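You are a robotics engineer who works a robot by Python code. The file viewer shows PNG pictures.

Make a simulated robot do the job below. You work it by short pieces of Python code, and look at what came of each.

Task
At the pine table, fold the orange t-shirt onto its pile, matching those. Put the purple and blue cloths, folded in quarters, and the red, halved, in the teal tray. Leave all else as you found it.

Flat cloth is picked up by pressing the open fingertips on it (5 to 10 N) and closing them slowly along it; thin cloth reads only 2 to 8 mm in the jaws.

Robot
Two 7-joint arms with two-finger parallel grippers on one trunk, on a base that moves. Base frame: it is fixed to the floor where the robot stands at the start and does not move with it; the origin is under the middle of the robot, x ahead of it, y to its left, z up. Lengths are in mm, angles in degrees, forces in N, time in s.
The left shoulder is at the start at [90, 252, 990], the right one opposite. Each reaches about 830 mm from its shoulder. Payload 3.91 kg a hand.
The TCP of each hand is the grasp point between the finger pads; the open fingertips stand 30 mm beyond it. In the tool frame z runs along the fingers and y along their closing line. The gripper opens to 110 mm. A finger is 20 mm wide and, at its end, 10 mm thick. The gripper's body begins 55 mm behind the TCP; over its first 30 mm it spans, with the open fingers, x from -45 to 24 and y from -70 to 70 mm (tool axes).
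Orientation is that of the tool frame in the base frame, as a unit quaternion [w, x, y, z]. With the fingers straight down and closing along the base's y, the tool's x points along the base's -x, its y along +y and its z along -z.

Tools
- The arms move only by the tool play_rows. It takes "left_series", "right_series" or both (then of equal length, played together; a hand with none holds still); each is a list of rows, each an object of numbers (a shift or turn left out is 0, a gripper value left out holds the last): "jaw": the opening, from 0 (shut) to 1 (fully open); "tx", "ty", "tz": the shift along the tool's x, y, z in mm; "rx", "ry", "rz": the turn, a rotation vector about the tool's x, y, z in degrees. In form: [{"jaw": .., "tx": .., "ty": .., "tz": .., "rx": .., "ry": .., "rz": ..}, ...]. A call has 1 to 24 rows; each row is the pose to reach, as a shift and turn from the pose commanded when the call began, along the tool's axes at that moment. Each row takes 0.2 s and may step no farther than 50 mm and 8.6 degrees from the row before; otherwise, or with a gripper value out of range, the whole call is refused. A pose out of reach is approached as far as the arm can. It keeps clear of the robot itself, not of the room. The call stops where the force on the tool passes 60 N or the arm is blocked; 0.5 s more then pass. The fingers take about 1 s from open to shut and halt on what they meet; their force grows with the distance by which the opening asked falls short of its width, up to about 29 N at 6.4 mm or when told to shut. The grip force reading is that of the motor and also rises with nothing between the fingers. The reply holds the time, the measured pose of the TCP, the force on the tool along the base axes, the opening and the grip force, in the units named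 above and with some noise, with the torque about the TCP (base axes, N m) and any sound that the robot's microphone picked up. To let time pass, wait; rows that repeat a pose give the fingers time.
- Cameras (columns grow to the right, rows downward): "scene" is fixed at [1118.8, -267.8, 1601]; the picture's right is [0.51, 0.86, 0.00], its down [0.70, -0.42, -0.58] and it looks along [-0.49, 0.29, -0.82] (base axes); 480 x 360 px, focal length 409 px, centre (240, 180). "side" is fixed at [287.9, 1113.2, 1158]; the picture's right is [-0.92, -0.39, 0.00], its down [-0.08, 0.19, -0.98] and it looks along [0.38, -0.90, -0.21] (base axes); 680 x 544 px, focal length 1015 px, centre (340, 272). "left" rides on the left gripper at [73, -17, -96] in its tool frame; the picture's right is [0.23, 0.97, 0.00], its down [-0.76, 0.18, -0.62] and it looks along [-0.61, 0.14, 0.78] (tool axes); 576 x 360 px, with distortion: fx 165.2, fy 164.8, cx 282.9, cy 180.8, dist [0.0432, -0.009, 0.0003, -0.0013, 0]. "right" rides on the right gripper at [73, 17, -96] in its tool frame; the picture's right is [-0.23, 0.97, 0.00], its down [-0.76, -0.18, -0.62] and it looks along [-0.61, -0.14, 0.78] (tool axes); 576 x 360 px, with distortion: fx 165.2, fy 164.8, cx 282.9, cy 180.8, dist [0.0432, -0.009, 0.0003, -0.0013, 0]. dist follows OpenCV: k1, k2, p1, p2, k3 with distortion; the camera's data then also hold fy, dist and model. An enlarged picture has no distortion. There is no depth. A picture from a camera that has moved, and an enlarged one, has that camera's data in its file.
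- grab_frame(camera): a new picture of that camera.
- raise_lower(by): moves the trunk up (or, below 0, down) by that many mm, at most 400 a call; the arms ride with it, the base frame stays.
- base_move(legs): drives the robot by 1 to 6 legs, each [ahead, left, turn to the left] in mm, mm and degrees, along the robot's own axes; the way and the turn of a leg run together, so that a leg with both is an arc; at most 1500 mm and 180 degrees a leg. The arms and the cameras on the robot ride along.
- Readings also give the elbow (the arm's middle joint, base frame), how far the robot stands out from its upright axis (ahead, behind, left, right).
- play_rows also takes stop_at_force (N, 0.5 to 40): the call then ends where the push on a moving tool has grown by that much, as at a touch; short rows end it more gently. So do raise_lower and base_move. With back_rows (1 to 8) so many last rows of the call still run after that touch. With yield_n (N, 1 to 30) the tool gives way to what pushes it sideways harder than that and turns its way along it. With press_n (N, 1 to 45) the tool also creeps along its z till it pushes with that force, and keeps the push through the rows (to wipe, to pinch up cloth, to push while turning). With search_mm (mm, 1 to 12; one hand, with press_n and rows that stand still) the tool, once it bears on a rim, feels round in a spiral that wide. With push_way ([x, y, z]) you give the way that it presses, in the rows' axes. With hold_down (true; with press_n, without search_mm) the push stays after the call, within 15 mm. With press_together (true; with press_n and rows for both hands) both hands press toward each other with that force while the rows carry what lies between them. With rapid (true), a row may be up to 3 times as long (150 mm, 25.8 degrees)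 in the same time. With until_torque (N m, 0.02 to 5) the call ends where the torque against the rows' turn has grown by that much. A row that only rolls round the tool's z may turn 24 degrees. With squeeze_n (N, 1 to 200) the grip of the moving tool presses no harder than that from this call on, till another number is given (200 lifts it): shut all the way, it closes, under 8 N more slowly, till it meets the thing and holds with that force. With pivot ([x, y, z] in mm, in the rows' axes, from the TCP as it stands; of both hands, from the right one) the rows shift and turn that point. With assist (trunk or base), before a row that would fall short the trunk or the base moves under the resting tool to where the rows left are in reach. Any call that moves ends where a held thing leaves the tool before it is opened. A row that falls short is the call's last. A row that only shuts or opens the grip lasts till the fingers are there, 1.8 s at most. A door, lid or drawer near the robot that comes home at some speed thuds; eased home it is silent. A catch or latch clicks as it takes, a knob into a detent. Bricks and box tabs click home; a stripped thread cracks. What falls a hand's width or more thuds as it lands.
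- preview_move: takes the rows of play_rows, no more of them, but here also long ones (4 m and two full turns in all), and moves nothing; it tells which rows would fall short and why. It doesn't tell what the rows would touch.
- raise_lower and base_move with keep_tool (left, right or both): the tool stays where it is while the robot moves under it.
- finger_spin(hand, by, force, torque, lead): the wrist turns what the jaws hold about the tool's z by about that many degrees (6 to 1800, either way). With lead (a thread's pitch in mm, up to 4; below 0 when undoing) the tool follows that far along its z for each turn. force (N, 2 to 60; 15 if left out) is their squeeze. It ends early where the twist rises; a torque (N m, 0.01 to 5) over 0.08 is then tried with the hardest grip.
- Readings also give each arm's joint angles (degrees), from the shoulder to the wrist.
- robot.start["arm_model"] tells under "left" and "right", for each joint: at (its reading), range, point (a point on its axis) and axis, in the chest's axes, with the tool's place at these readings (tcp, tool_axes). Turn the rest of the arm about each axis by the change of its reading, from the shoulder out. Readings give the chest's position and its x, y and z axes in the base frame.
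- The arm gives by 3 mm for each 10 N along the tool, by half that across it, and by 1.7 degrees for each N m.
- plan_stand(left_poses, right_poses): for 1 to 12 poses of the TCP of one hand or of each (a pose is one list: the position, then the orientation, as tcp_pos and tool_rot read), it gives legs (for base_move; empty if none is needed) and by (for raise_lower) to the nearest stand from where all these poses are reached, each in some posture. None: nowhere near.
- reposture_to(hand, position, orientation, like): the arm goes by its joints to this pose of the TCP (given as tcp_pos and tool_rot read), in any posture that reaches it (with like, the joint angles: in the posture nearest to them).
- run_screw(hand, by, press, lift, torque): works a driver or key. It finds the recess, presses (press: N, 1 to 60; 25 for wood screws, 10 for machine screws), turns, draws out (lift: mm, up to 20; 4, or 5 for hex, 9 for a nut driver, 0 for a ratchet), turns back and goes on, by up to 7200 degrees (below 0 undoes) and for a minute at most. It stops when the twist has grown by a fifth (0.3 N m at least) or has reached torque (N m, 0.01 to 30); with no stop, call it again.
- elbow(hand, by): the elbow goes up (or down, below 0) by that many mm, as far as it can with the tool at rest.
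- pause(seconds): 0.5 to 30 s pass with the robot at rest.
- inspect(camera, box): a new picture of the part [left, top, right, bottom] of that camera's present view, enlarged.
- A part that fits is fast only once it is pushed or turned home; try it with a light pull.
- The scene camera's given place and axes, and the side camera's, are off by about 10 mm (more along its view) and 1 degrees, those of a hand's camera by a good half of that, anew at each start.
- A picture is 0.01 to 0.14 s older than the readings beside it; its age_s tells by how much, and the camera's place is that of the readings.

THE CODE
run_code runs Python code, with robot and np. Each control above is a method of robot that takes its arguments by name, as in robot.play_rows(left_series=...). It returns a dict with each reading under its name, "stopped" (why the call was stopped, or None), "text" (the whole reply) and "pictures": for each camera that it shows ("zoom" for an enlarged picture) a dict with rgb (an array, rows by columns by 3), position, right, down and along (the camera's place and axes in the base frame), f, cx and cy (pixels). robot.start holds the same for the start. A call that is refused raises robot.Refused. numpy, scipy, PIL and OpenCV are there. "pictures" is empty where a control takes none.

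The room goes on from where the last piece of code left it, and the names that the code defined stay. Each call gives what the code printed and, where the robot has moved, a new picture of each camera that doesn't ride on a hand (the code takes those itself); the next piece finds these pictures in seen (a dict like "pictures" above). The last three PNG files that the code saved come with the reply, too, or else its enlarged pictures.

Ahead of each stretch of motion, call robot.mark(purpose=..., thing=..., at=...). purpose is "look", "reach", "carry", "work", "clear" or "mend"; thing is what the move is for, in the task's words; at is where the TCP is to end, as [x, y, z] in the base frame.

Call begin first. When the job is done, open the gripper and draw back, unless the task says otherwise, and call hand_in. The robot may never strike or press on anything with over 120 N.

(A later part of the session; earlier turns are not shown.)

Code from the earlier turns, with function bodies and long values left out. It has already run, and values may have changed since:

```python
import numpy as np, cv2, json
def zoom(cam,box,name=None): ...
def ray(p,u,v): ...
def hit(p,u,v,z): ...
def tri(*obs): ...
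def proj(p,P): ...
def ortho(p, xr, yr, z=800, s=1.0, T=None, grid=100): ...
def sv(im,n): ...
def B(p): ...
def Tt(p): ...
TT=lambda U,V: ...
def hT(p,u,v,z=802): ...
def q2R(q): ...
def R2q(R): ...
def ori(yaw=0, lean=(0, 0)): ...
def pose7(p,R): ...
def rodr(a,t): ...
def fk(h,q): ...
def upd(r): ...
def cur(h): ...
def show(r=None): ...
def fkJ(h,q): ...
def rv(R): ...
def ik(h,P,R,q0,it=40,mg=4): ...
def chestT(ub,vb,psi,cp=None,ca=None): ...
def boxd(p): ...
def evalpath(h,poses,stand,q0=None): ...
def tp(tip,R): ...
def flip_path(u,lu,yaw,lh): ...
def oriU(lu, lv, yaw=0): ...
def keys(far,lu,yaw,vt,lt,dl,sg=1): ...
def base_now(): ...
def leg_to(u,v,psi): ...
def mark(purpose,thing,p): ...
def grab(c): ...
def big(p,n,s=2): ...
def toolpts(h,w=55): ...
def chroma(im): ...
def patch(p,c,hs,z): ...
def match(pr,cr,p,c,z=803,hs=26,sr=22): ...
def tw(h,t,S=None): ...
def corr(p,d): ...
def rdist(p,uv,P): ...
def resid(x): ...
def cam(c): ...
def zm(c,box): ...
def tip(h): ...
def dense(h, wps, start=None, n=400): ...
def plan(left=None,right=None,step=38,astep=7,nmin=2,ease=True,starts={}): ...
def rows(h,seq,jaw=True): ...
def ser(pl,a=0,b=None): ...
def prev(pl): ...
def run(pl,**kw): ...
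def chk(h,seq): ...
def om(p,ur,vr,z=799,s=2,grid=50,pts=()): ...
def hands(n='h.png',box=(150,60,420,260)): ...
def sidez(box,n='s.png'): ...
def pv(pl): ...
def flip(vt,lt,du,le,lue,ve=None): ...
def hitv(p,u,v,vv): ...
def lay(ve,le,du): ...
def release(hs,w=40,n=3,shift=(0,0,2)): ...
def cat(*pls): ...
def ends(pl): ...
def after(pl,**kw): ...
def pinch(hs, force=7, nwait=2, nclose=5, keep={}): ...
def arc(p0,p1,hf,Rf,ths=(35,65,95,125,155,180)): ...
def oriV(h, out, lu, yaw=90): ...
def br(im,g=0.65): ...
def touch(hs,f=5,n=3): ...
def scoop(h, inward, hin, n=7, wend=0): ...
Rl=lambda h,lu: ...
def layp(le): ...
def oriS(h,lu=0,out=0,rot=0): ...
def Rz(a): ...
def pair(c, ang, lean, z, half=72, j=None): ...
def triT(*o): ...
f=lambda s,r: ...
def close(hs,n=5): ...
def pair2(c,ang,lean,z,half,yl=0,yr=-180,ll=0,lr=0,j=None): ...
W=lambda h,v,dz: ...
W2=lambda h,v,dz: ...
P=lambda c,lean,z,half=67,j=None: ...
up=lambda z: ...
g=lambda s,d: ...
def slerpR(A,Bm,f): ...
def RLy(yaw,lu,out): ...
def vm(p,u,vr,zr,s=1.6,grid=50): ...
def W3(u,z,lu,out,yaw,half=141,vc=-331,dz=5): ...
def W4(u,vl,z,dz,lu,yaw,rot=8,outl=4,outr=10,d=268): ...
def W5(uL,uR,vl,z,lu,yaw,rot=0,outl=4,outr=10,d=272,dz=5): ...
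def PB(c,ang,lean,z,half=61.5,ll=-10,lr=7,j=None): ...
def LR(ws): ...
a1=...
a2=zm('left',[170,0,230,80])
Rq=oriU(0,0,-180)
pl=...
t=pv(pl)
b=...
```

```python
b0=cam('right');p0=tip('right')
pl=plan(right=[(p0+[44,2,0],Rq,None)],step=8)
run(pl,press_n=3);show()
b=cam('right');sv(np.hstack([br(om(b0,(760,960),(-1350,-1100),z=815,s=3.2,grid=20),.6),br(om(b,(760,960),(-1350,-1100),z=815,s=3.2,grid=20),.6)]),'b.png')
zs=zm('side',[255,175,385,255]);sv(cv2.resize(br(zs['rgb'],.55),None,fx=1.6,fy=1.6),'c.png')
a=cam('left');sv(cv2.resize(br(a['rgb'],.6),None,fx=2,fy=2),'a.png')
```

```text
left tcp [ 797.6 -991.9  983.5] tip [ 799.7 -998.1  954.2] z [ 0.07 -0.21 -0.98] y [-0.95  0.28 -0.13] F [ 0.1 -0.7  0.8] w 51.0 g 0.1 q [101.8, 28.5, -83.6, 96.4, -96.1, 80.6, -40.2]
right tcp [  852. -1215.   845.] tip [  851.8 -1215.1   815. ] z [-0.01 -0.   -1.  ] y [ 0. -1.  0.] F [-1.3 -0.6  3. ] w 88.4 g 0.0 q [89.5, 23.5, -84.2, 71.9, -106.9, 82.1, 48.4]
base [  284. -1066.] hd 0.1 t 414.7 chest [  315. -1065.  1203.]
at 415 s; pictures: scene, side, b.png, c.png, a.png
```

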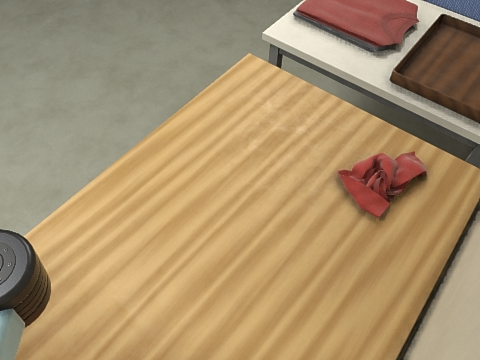

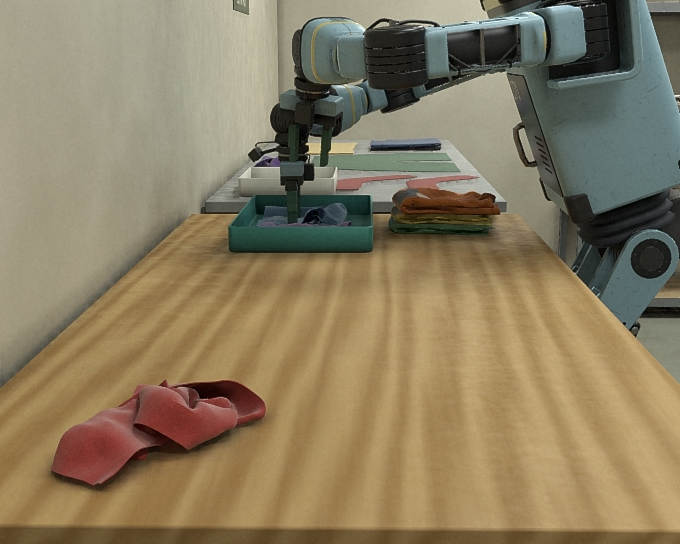

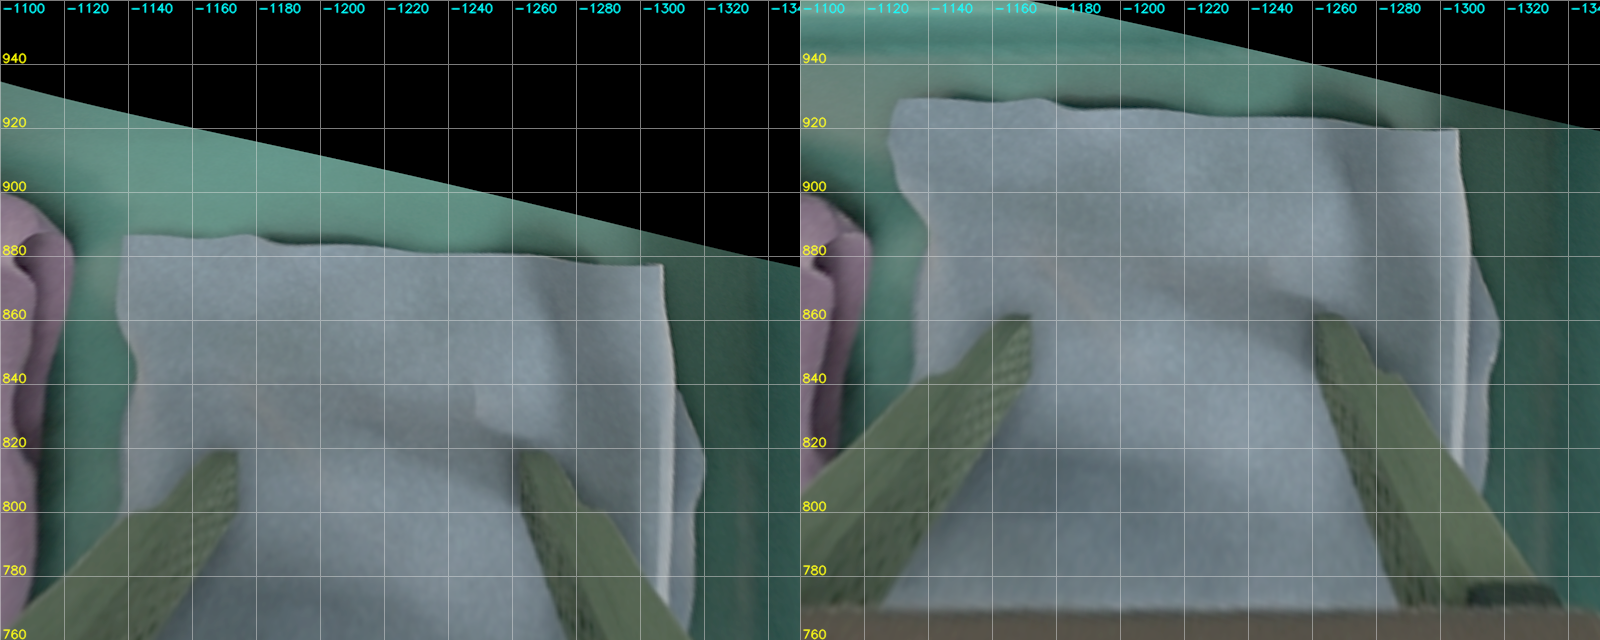

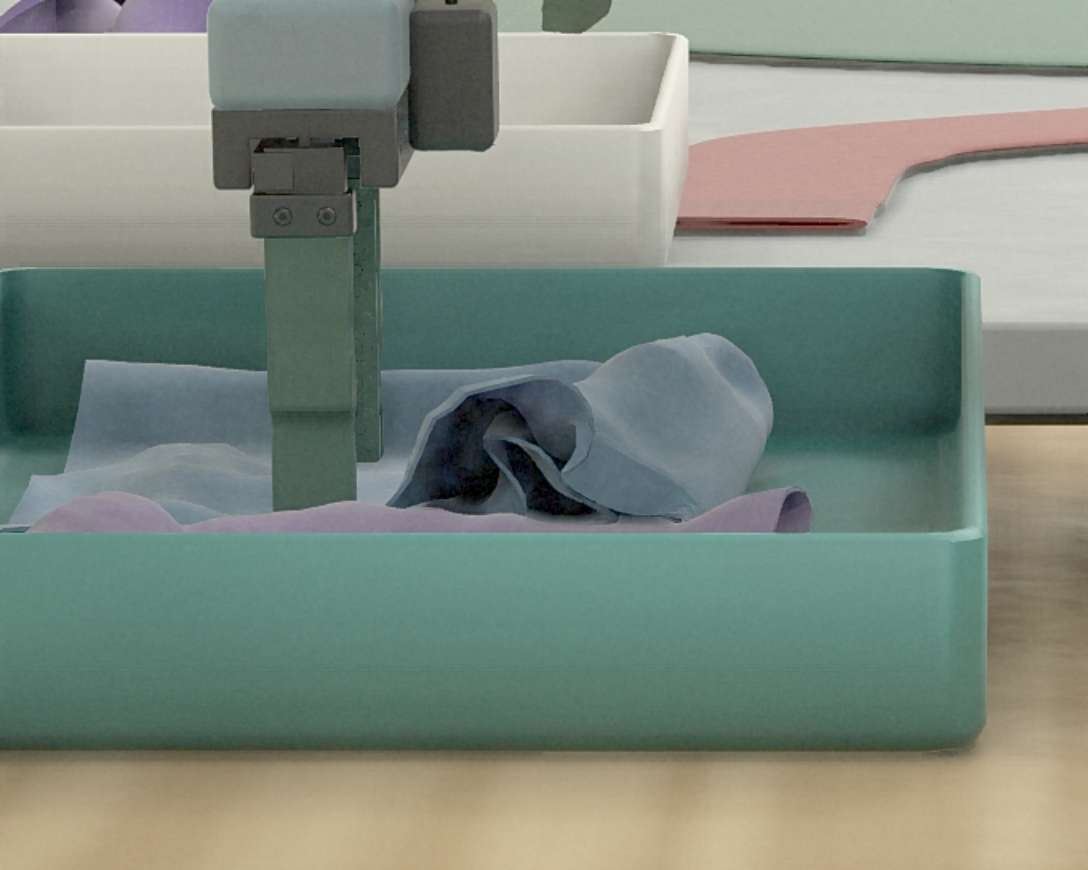

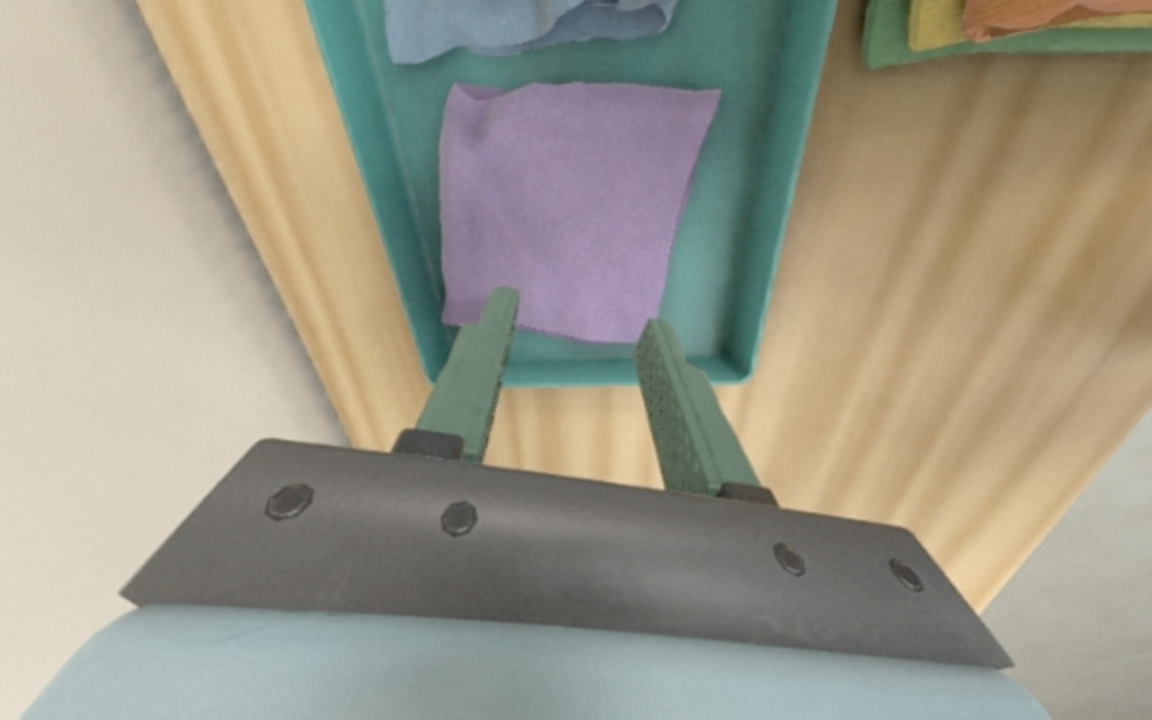

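```python
RLh=oriU(4,-12,90);RRh=oriU(0,4,-180)
pl=plan(right=[((850,-1220,850),Rq,84),((822,-1270,868),oriU(0,3,-180),55),((806,-1288,858),RRh,42),((805,-1288,825),RRh,42)],
        left=[((801,-1020,950),oriU(4,-12,78),54),((803,-1090,920),oriU(4,-12,86),60),((806,-1148,872),RLh,64),((807,-1152,828),RLh,64)],step=28,astep=8)
t=pv(pl);print(t)
if 'every row' in t[1]:
    mark('mend','blue cloth',pl['left'][-1][0])
    run(pl);show()
    a,b=hands('a.png',box=(130,20,450,260));sv(cv2.resize(br(np.hstack([a['rgb'],b['rgb']]),.55),None,fx=1.4,fy=1.4),'a.png')
    zs=zm('side',[255,175,385,255]);sv(cv2.resize(br(zs['rgb'],.55),None,fx=1.6,fy=1.6),'c.png')
```

```text
(10, 'every row is in reach')
left tcp [  804.9 -1145.9   858. ] tip [  806.9 -1152.1   828.7] z [ 0.07 -0.21 -0.98] y [-1.   -0.01 -0.07] F [ 0.1 -0.7  0.1] w 63.0 g 0.0 q [91.5, 1.3, -89.8, 68.0, -106.2, 70.3, -22.2]
right tcp [  805.6 -1289.9   854.2] tip [  805.6 -1288.    824.3] z [ 0.    0.06 -1.  ] y [-0.   -1.   -0.06] F [-0.6 -0.3  0.4] w 41.6 g 0.0 q [86.3, 40.8, -81.4, 90.1, -105.6, 80.0, 48.9]
base [  284. -1066.] hd 0.1 t 417.2 chest [  316. -1065.  1203.]
at 417 s; pictures: scene, side, a.png, c.png
```

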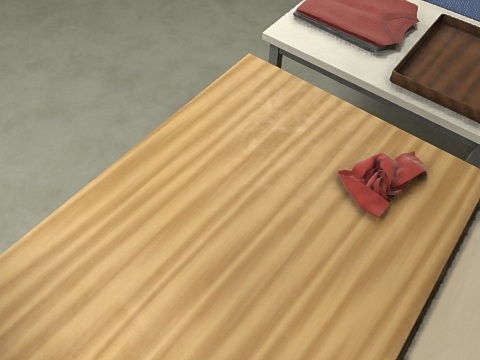

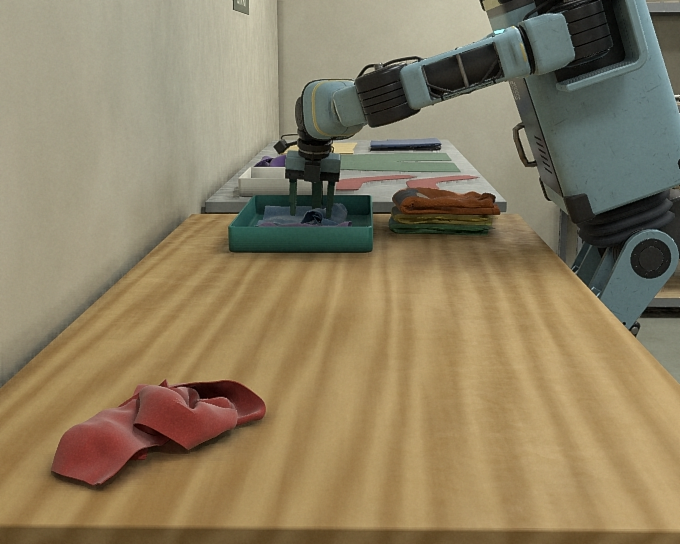

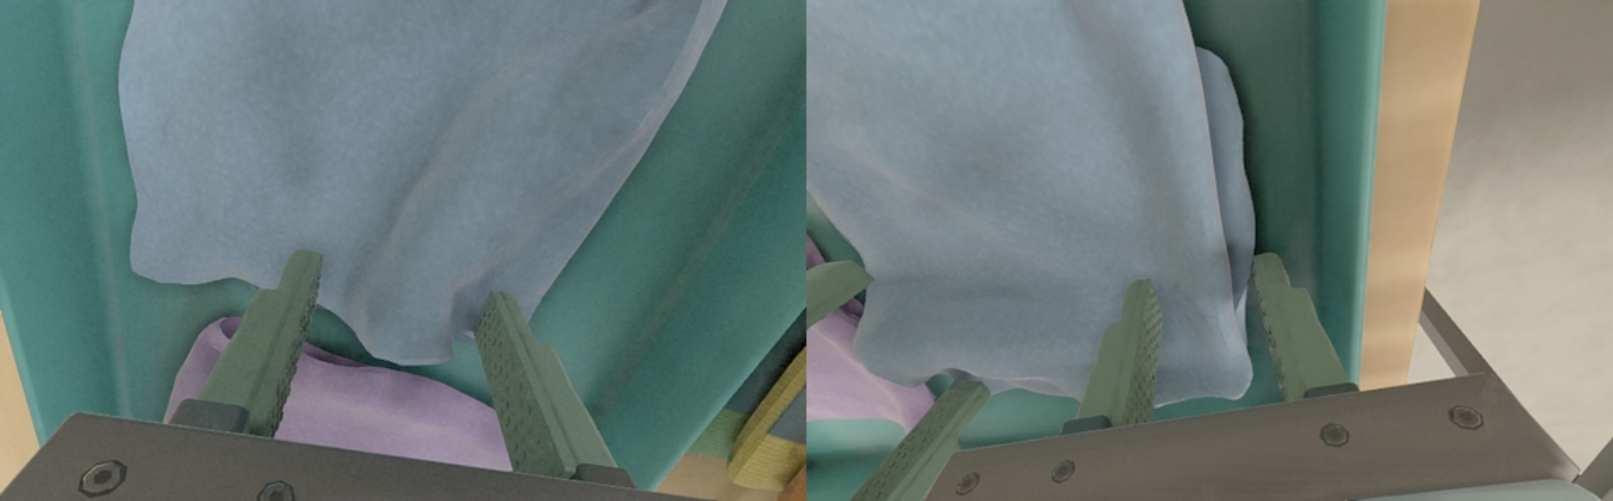

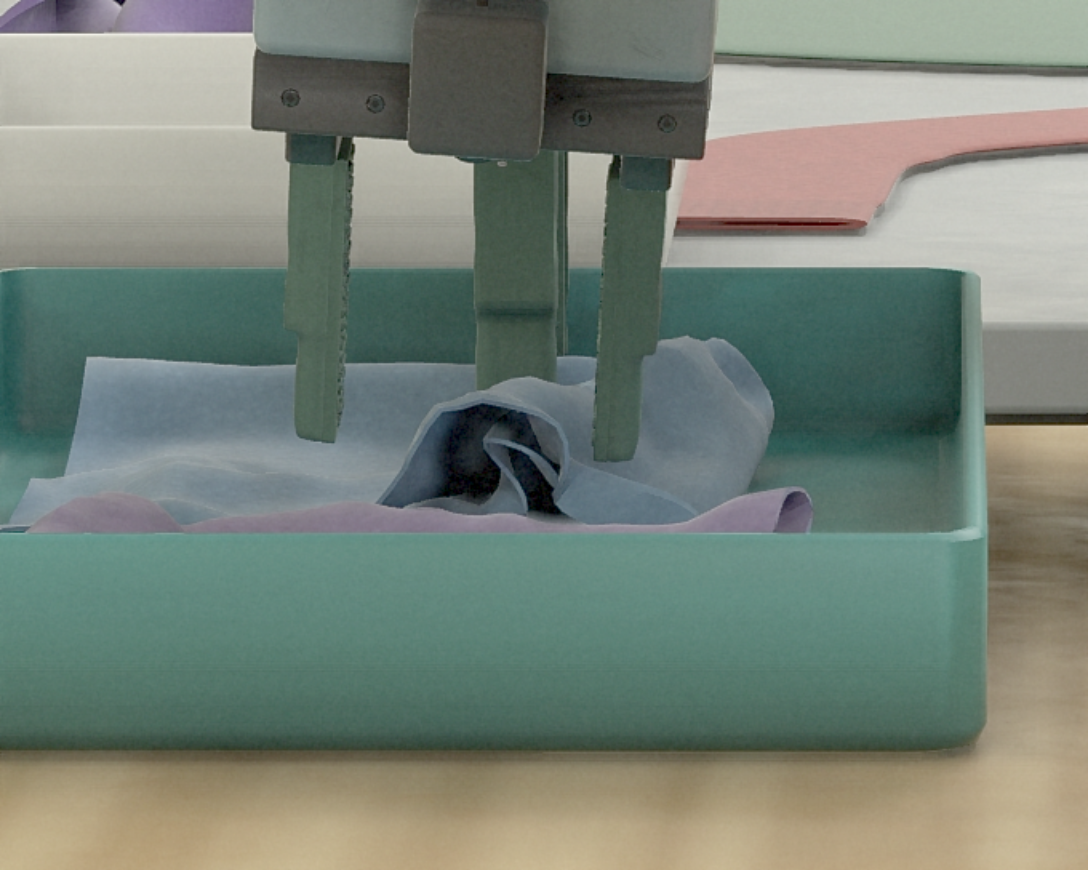

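```python
pl=plan(left=[((803,-1152,822),RLh,44),((798,-1152,820),RLh,20),((796,-1152,820),RLh,0)],right=[((805,-1289,823),RRh,32),((805,-1291,823),RRh,16),((805,-1292,823),RRh,0)],step=5,ease=False,nmin=5)
mark('mend','blue cloth',pl['left'][-1][0])
run(pl);close(['left','right'],2);show()
a,b=hands('a.png',box=(130,20,450,260));sv(cv2.resize(br(np.hstack([a['rgb'],b['rgb']]),.55),None,fx=1.4,fy=1.4),'a.png')
zs=zm('side',[255,175,385,255]);sv(cv2.resize(br(zs['rgb'],.55),None,fx=1.6,fy=1.6),'c.png')
```

```text
{'left': (4.4, 29.1), 'right': (2.2, 28.8)}
left tcp [  793.8 -1145.8   849.5] tip [  796.1 -1152.    820.2] z [ 0.08 -0.21 -0.98] y [-1.   -0.02 -0.07] F [ 0.1 -0.9  0.8] w 4.4 g 29.1 q [90.7, 2.1, -90.8, 70.7, -107.9, 69.7, -19.5]
right tcp [  804.7 -1294.    852.9] tip [  804.8 -1291.7   823. ] z [ 0.    0.07 -1.  ] y [-0.   -1.   -0.07] F [-0.5 -0.2  1. ] w 2.2 g 28.8 q [85.9, 41.6, -81.1, 90.2, -105.3, 79.4, 48.1]
base [  284. -1066.] hd 0.1 t 419.2 chest [  316. -1065.  1203.]
at 419 s; pictures: scene, side, a.png, c.png
```

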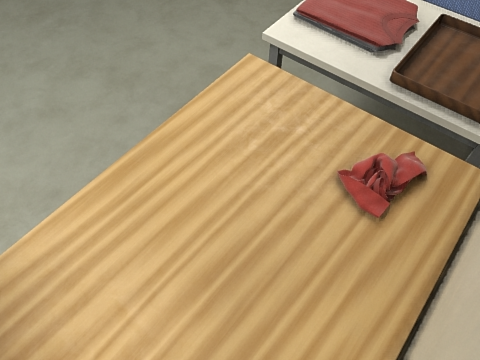

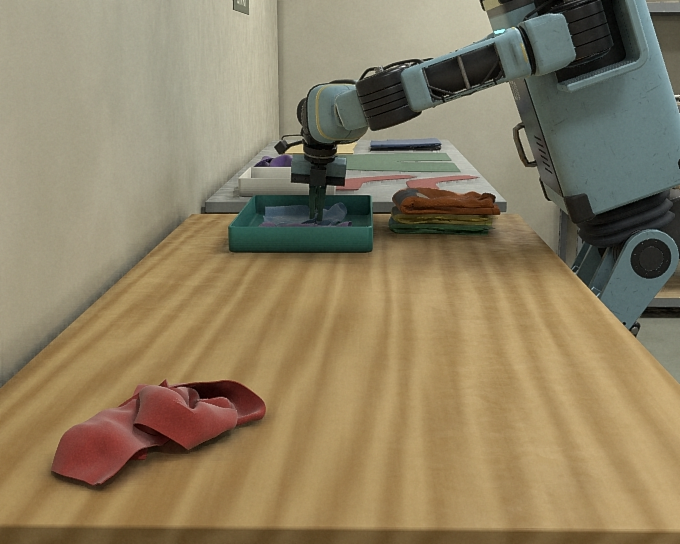

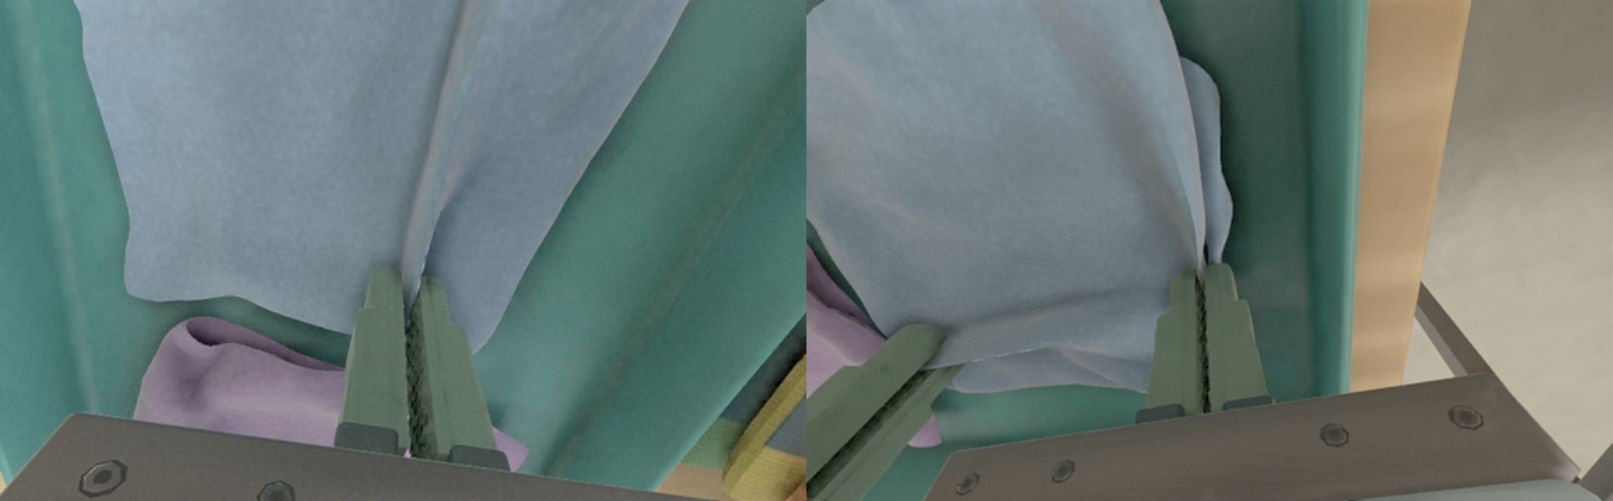

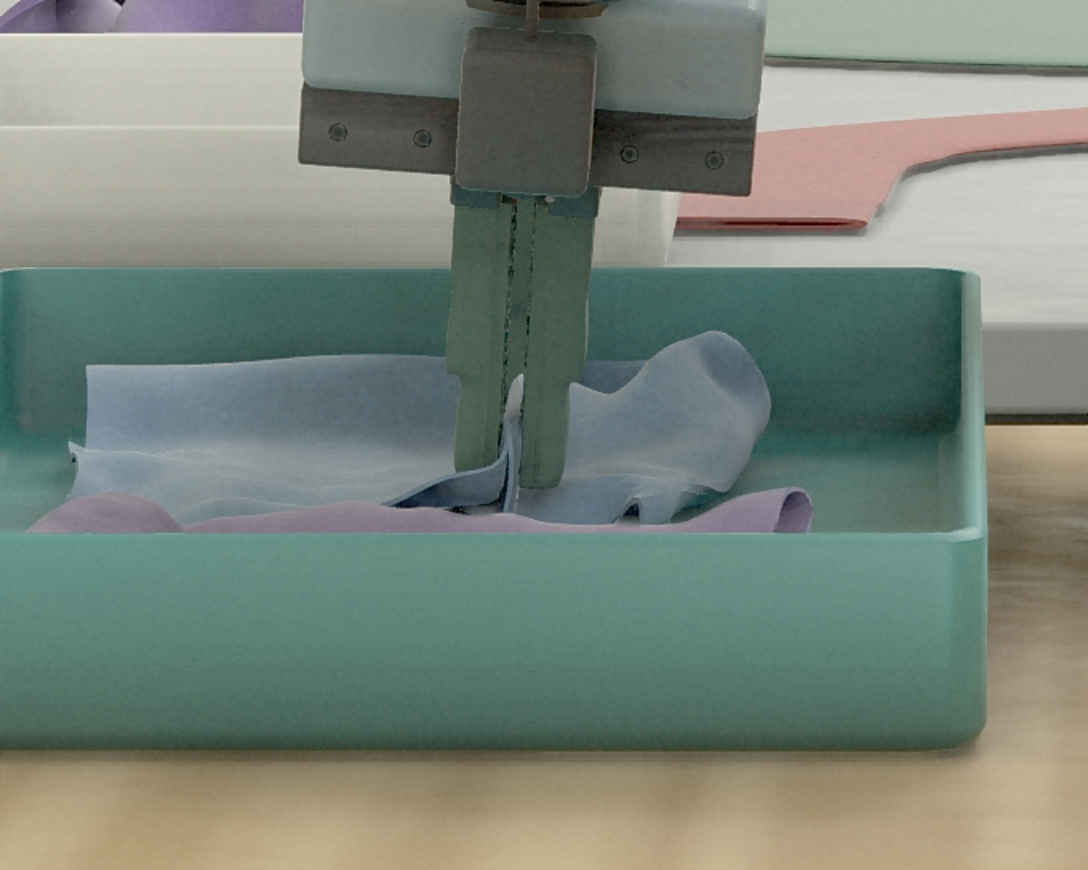

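```python
pl=plan(left=[((780,-1152,830),oriU(11,-12,90),None),((763,-1152,828),oriU(19,-12,90),None)],right=[((787,-1294,833),oriU(4,4,-180),None),((768,-1296,832),oriU(8,4,-180),None)],step=8,astep=4)
t=pv(pl);print(t)
if 'every row' in t[1]:
    mark('mend','blue cloth',pl['left'][-1][0])
    run(pl);show()
    a,b=hands('a.png',box=(100,0,450,260));sv(cv2.resize(br(np.hstack([a['rgb'],b['rgb']]),.55),None,fx=1.4,fy=1.4),'a.png')
    zs=zm('side',[255,175,385,255]);sv(cv2.resize(br(zs['rgb'],.55),None,fx=1.6,fy=1.6),'c.png')
    sv(np.hstack([br(om(a,(700,960),(-1240,-1100),z=808,s=3.2,grid=20),.6),br(om(b,(700,960),(-1350,-1100),z=815,s=3.2,grid=20),.6)]),'b.png')
```

```text
(7, 'every row is in reach')
left tcp [  753.2 -1146.6   855.2] tip [  762.9 -1152.6   827.5] z [ 0.32 -0.2  -0.92] y [-0.95 -0.06 -0.32] F [-0.1 -3.   0.2] w 4.4 g 28.8 q [91.2, 6.2, -96.9, 90.9, -128.6, 69.7, 4.0]
right tcp [  763.7 -1297.    861.6] tip [  767.8 -1294.9   832. ] z [ 0.14  0.07 -0.99] y [ 0.   -1.   -0.07] F [-0.6  2.1  0.5] w 2.2 g 29.1 q [83.5, 49.6, -81.5, 107.2, -114.6, 75.9, 58.2]
base [  284. -1066.] hd 0.1 t 421.1 chest [  316. -1065.  1203.]
at 421 s; pictures: scene, side, a.png, c.png, b.png
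```

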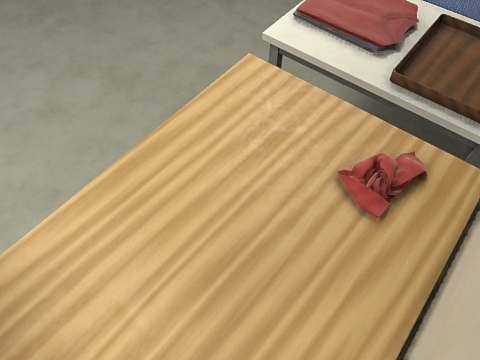

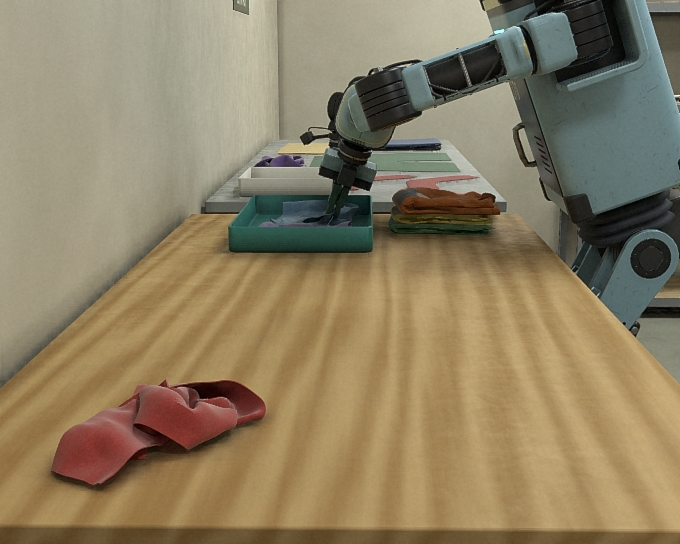

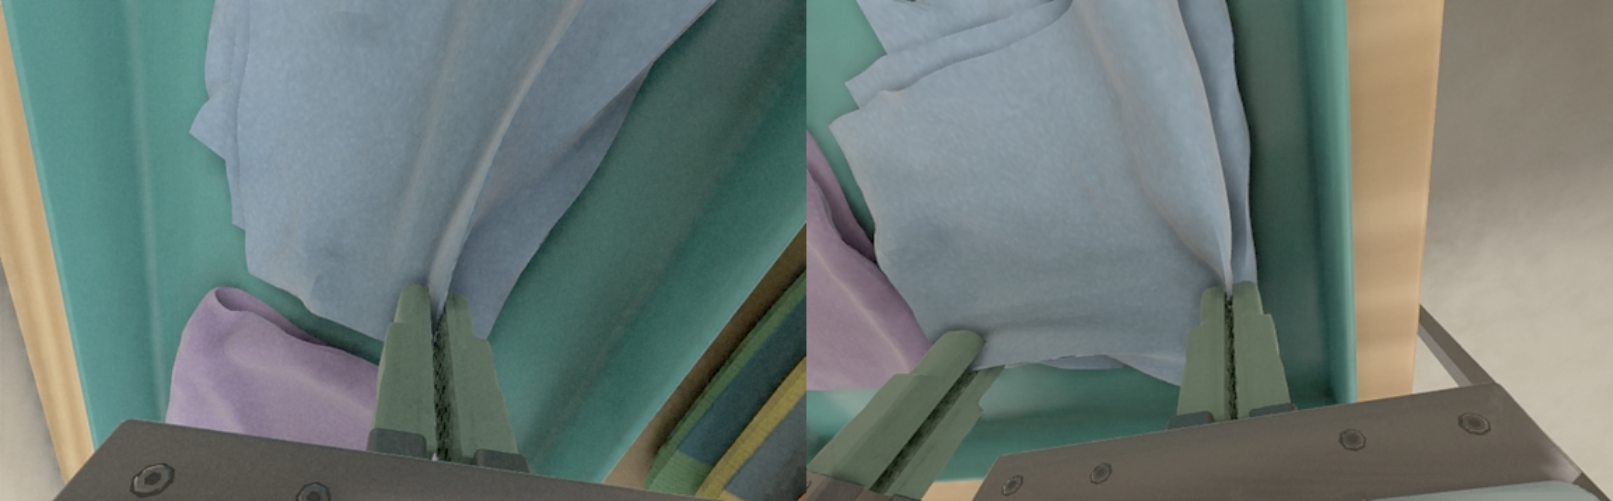

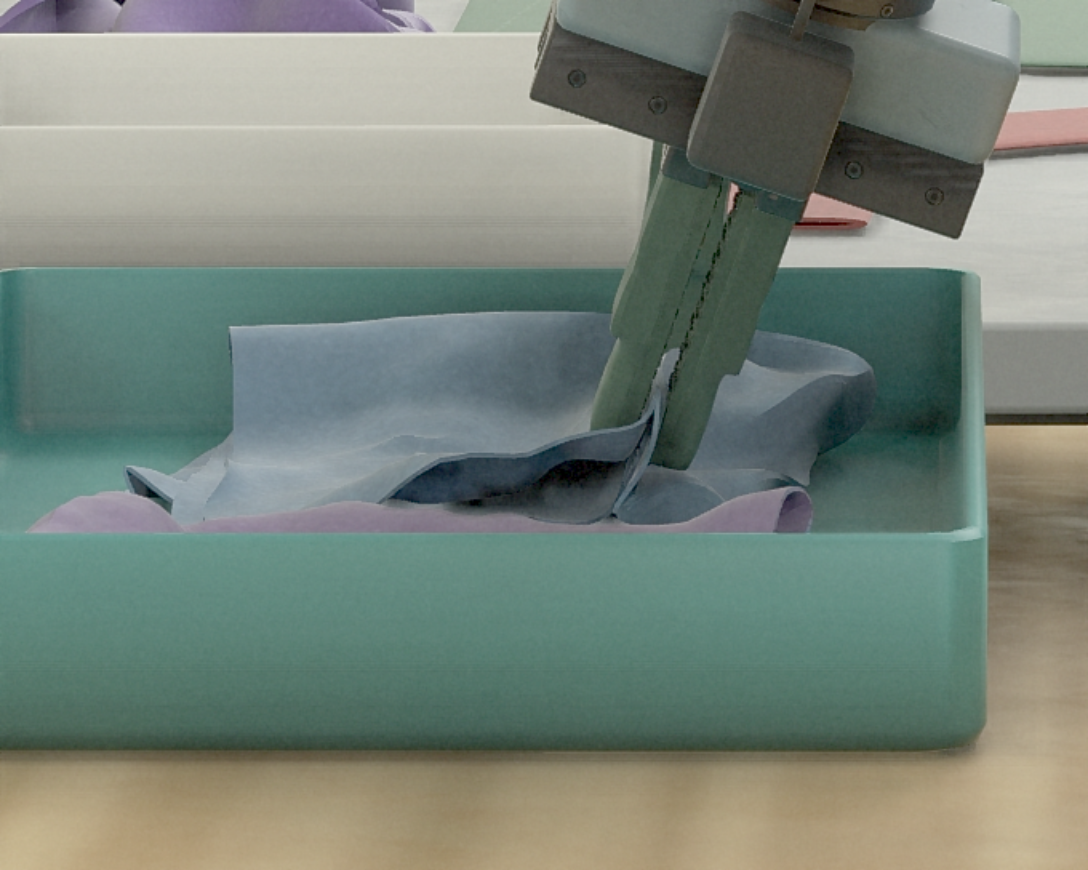

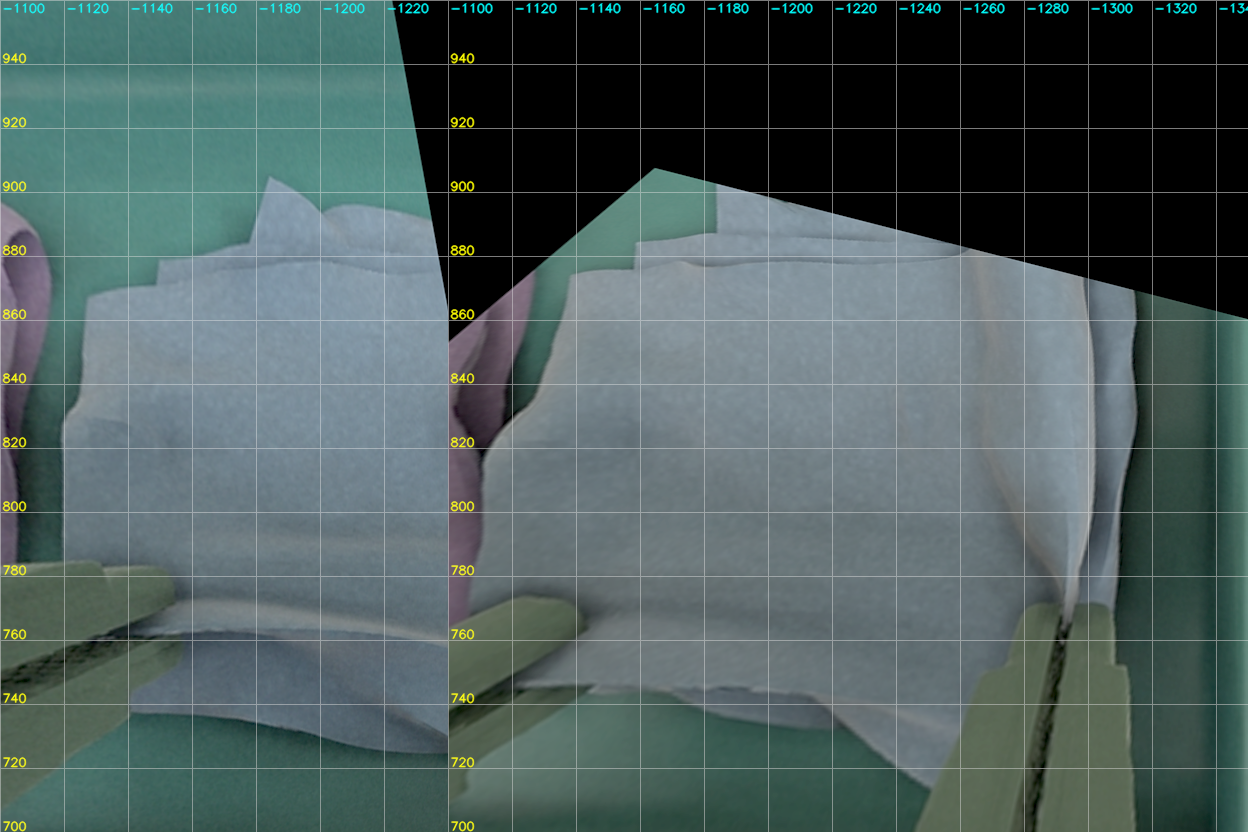

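```python
RL_=cur('left')[1];RR_=cur('right')[1]
pl=plan(left=[((754,-1152,827),RL_,22)],right=[((768,-1293,833),RR_,18)],step=4,ease=False,nmin=3)
pl=after(pl,left=[((742,-1150,848),oriU(16,-12,90),24),((745,-1140,890),oriU(12,-12,86),24),((770,-1120,925),oriU(8,-12,78),24)],right=[((768,-1293,856),RR_,22),((772,-1298,895),oriU(6,4,-180),22),((785,-1300,930),oriU(4,4,-180),22)],step=22)
t=pv(pl);print(t)
if 'every row' in t[1]:
    mark('clear','blue cloth',pl['left'][-1][0])
    run(pl);show()
    a=cam('left');b=cam('right');sv(cv2.resize(np.vstack([br(a['rgb'],.6),br(b['rgb'],.6)]),None,fx=1.6,fy=1.6),'a.png')
    zs=zm('side',[255,185,385,255]);sv(cv2.resize(br(zs['rgb'],.55),None,fx=1.6,fy=1.6),'c.png')
    a=zm('left',[130,0,430,190]);b=zm('right',[130,0,430,230])
    sv(np.hstack([br(om(a,(690,950),(-1340,-1100),z=810,s=3.2,grid=20),.6),br(om(b,(690,950),(-1340,-1100),z=815,s=3.2,grid=20),.6)]),'b.png')
```

```text
(10, 'every row is in reach')
left tcp [  765.7 -1113.1   954.4] tip [  769.9 -1119.4   925.4] z [ 0.14 -0.21 -0.97] y [-0.97  0.17 -0.18] F [-0.2 -0.7  0.5] w 22.4 g 0.0 q [100.2, 11.8, -88.0, 92.9, -105.7, 77.3, -19.3]
right tcp [  782.6 -1303.4   959.4] tip [  784.9 -1301.3   929.6] z [ 0.08  0.07 -0.99] y [-0.01 -1.   -0.07] F [-0.3 -0.2  0.4] w 22.2 g 0.1 q [93.6, 49.1, -76.7, 105.3, -101.4, 87.7, 55.2]
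base [  284. -1066.] hd 0.1 t 423.5 chest [  316. -1066.  1203.]
at 423 s; pictures: scene, side, a.png, c.png, b.png
```

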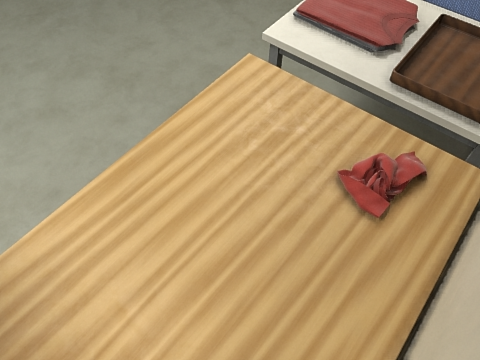

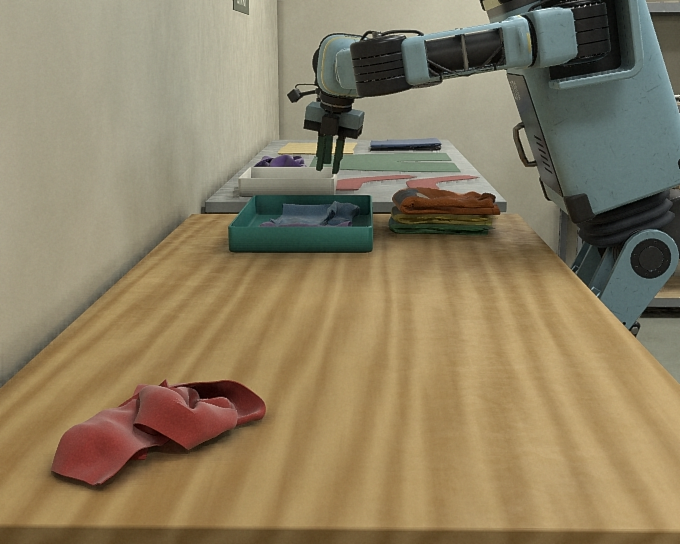

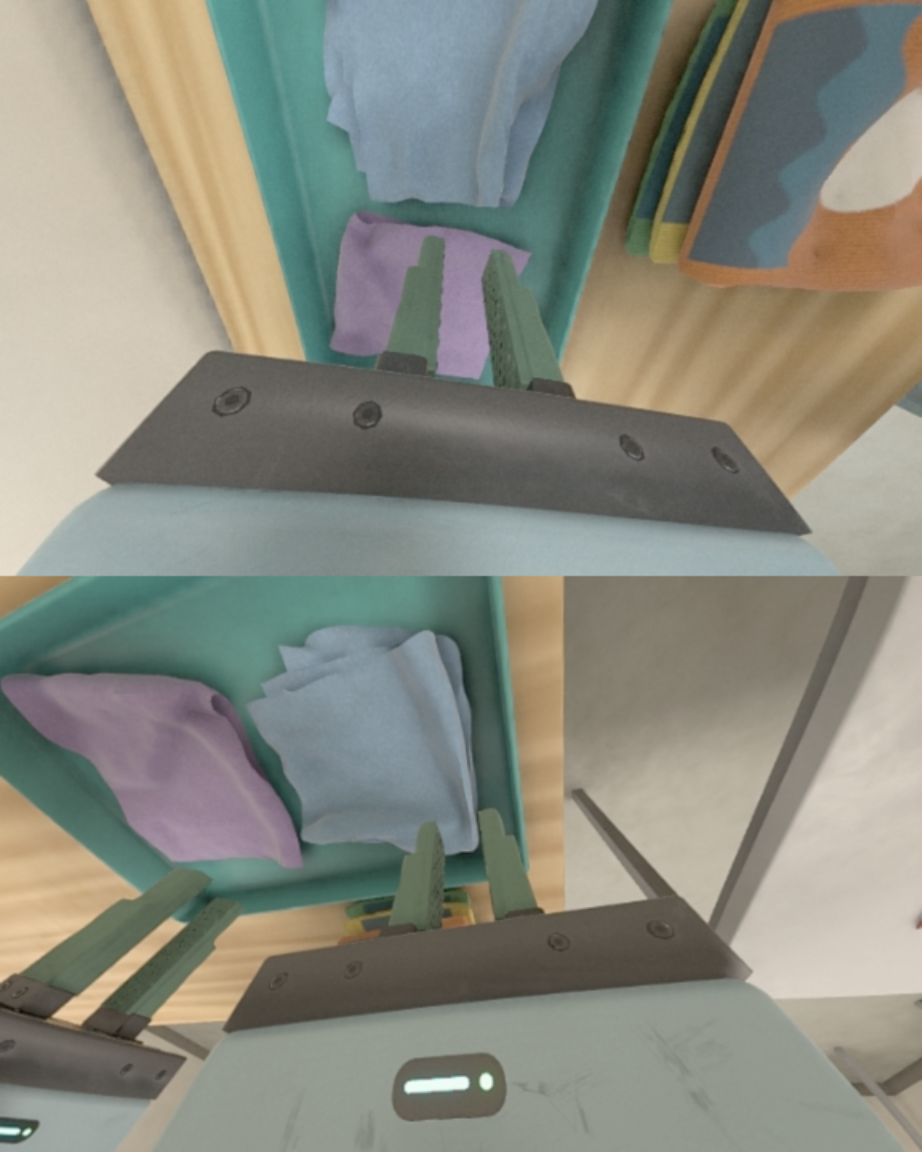

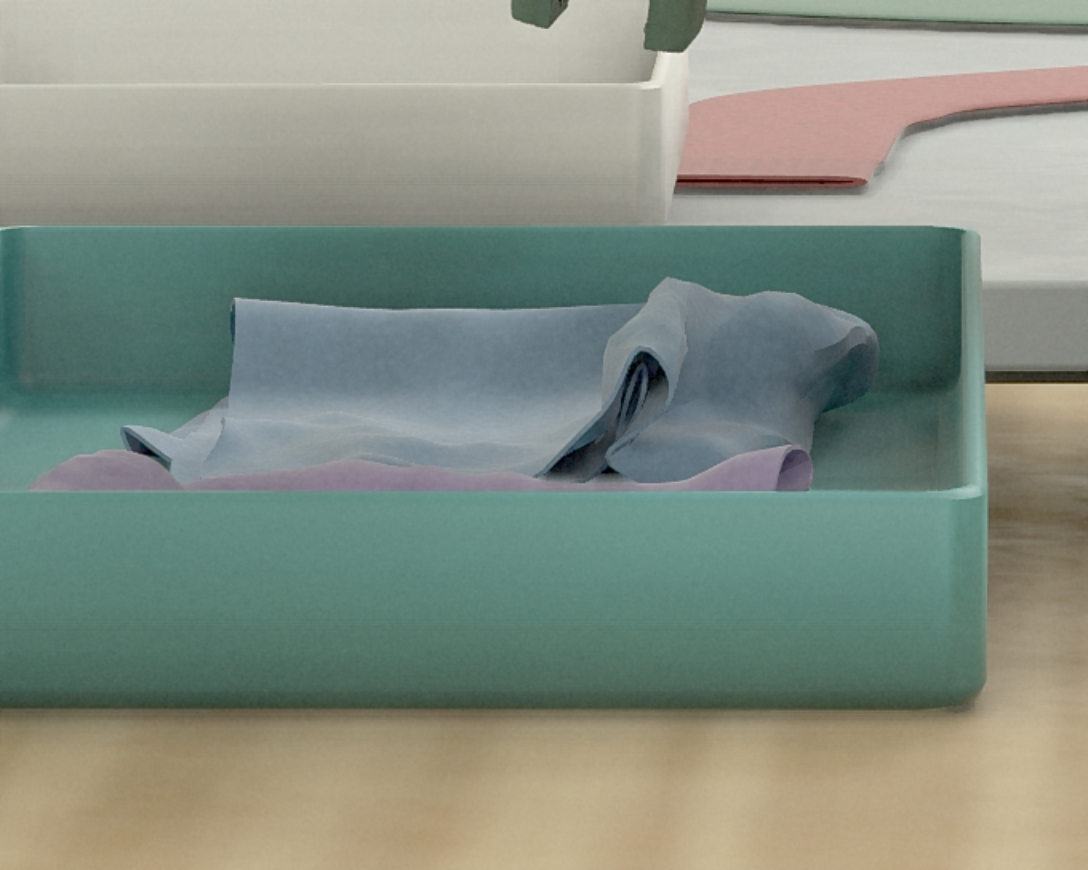

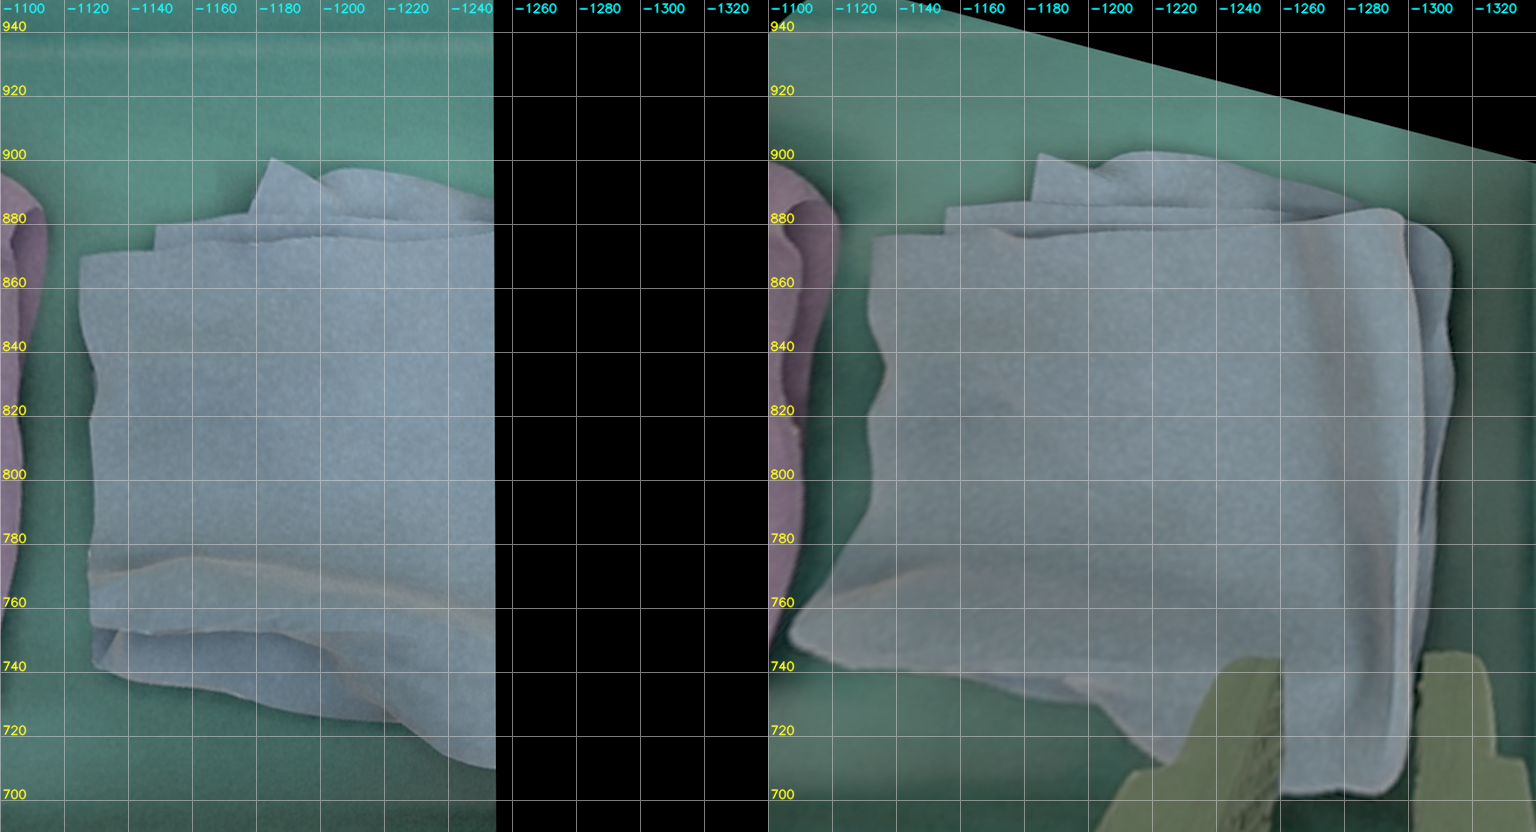

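```python
Rs=oriU(4,-5,8)
pl=plan(left=[((785,-1135,905),oriU(6,-9,52),32),((800,-1160,870),oriU(5,-6,24),42),((797,-1170,836),Rs,44)],
        right=[((830,-1305,930),oriU(5,4,-180),12),((872,-1300,920),oriU(6,4,-180),0),((893,-1290,905),oriU(7,4,-180),0)],step=26,astep=8.3)
pl=after(pl,left=[((768,-1170,829),Rs,44),((742,-1170,815),Rs,44)],right=[((897,-1255,880),oriU(8,4,-180),0),((898,-1215,850),oriU(8,3,-180),0)],step=11)
t=pv(pl);print(t)
```

```text
(20, 'every row is in reach')
at 423 s; pictures: scene, side
```

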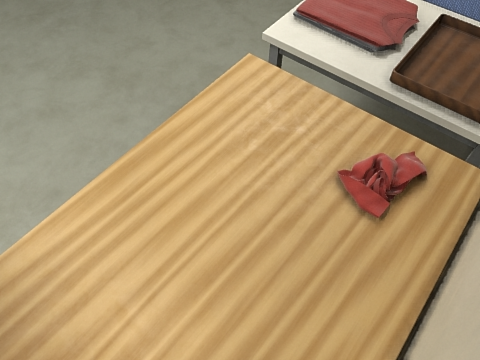

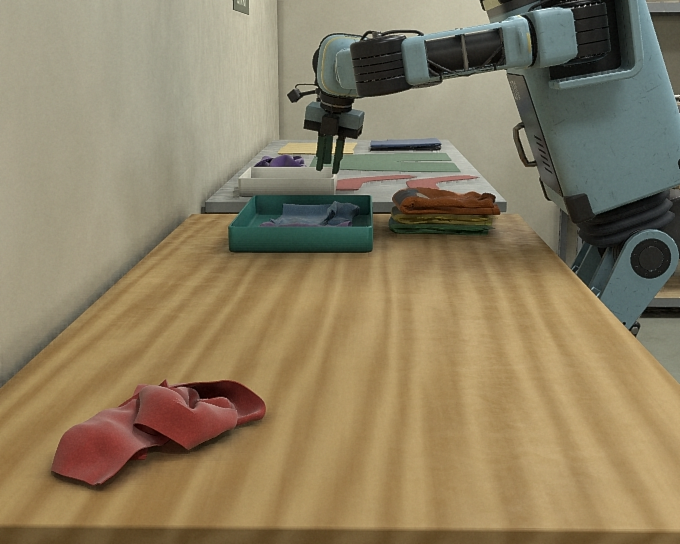

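```python
mark('work','blue cloth',pl['left'][-1][0])
run(pl);show()
zs=zm('side',[255,175,385,255]);sv(cv2.resize(br(zs['rgb'],.55),None,fx=1.6,fy=1.6),'c.png')
a,b=hands('a.png',box=(100,0,450,260));sv(cv2.resize(br(np.hstack([a['rgb'],b['rgb']]),.55),None,fx=1.4,fy=1.4),'a.png')
sv(br(om(b,(820,950),(-1330,-1100),z=813,s=4,grid=20),.6),'b.png')
```

```text
left tcp [  740.1 -1166.9   843.9] tip [  742.4 -1169.4   814.1] z [ 0.08 -0.08 -0.99] y [-0.14  0.99 -0.09] F [ 0.4 -0.7  1.3] w 43.4 g 0.0 q [95.2, -3.1, -100.4, 75.6, -106.0, 72.1, -89.5]
right tcp [  893.6 -1216.6   879. ] tip [  897.6 -1215.    849.3] z [ 0.14  0.05 -0.99] y [ 0.   -1.   -0.05] F [-0.4 -0.5  0.5] w 0.0 g 20.7 q [90.9, 24.1, -80.3, 70.9, -110.4, 78.2, 46.3]
base [  284. -1066.] hd 0.1 t 427.9 chest [  316. -1065.  1203.]
at 428 s; pictures: scene, side, c.png, a.png, b.png
```

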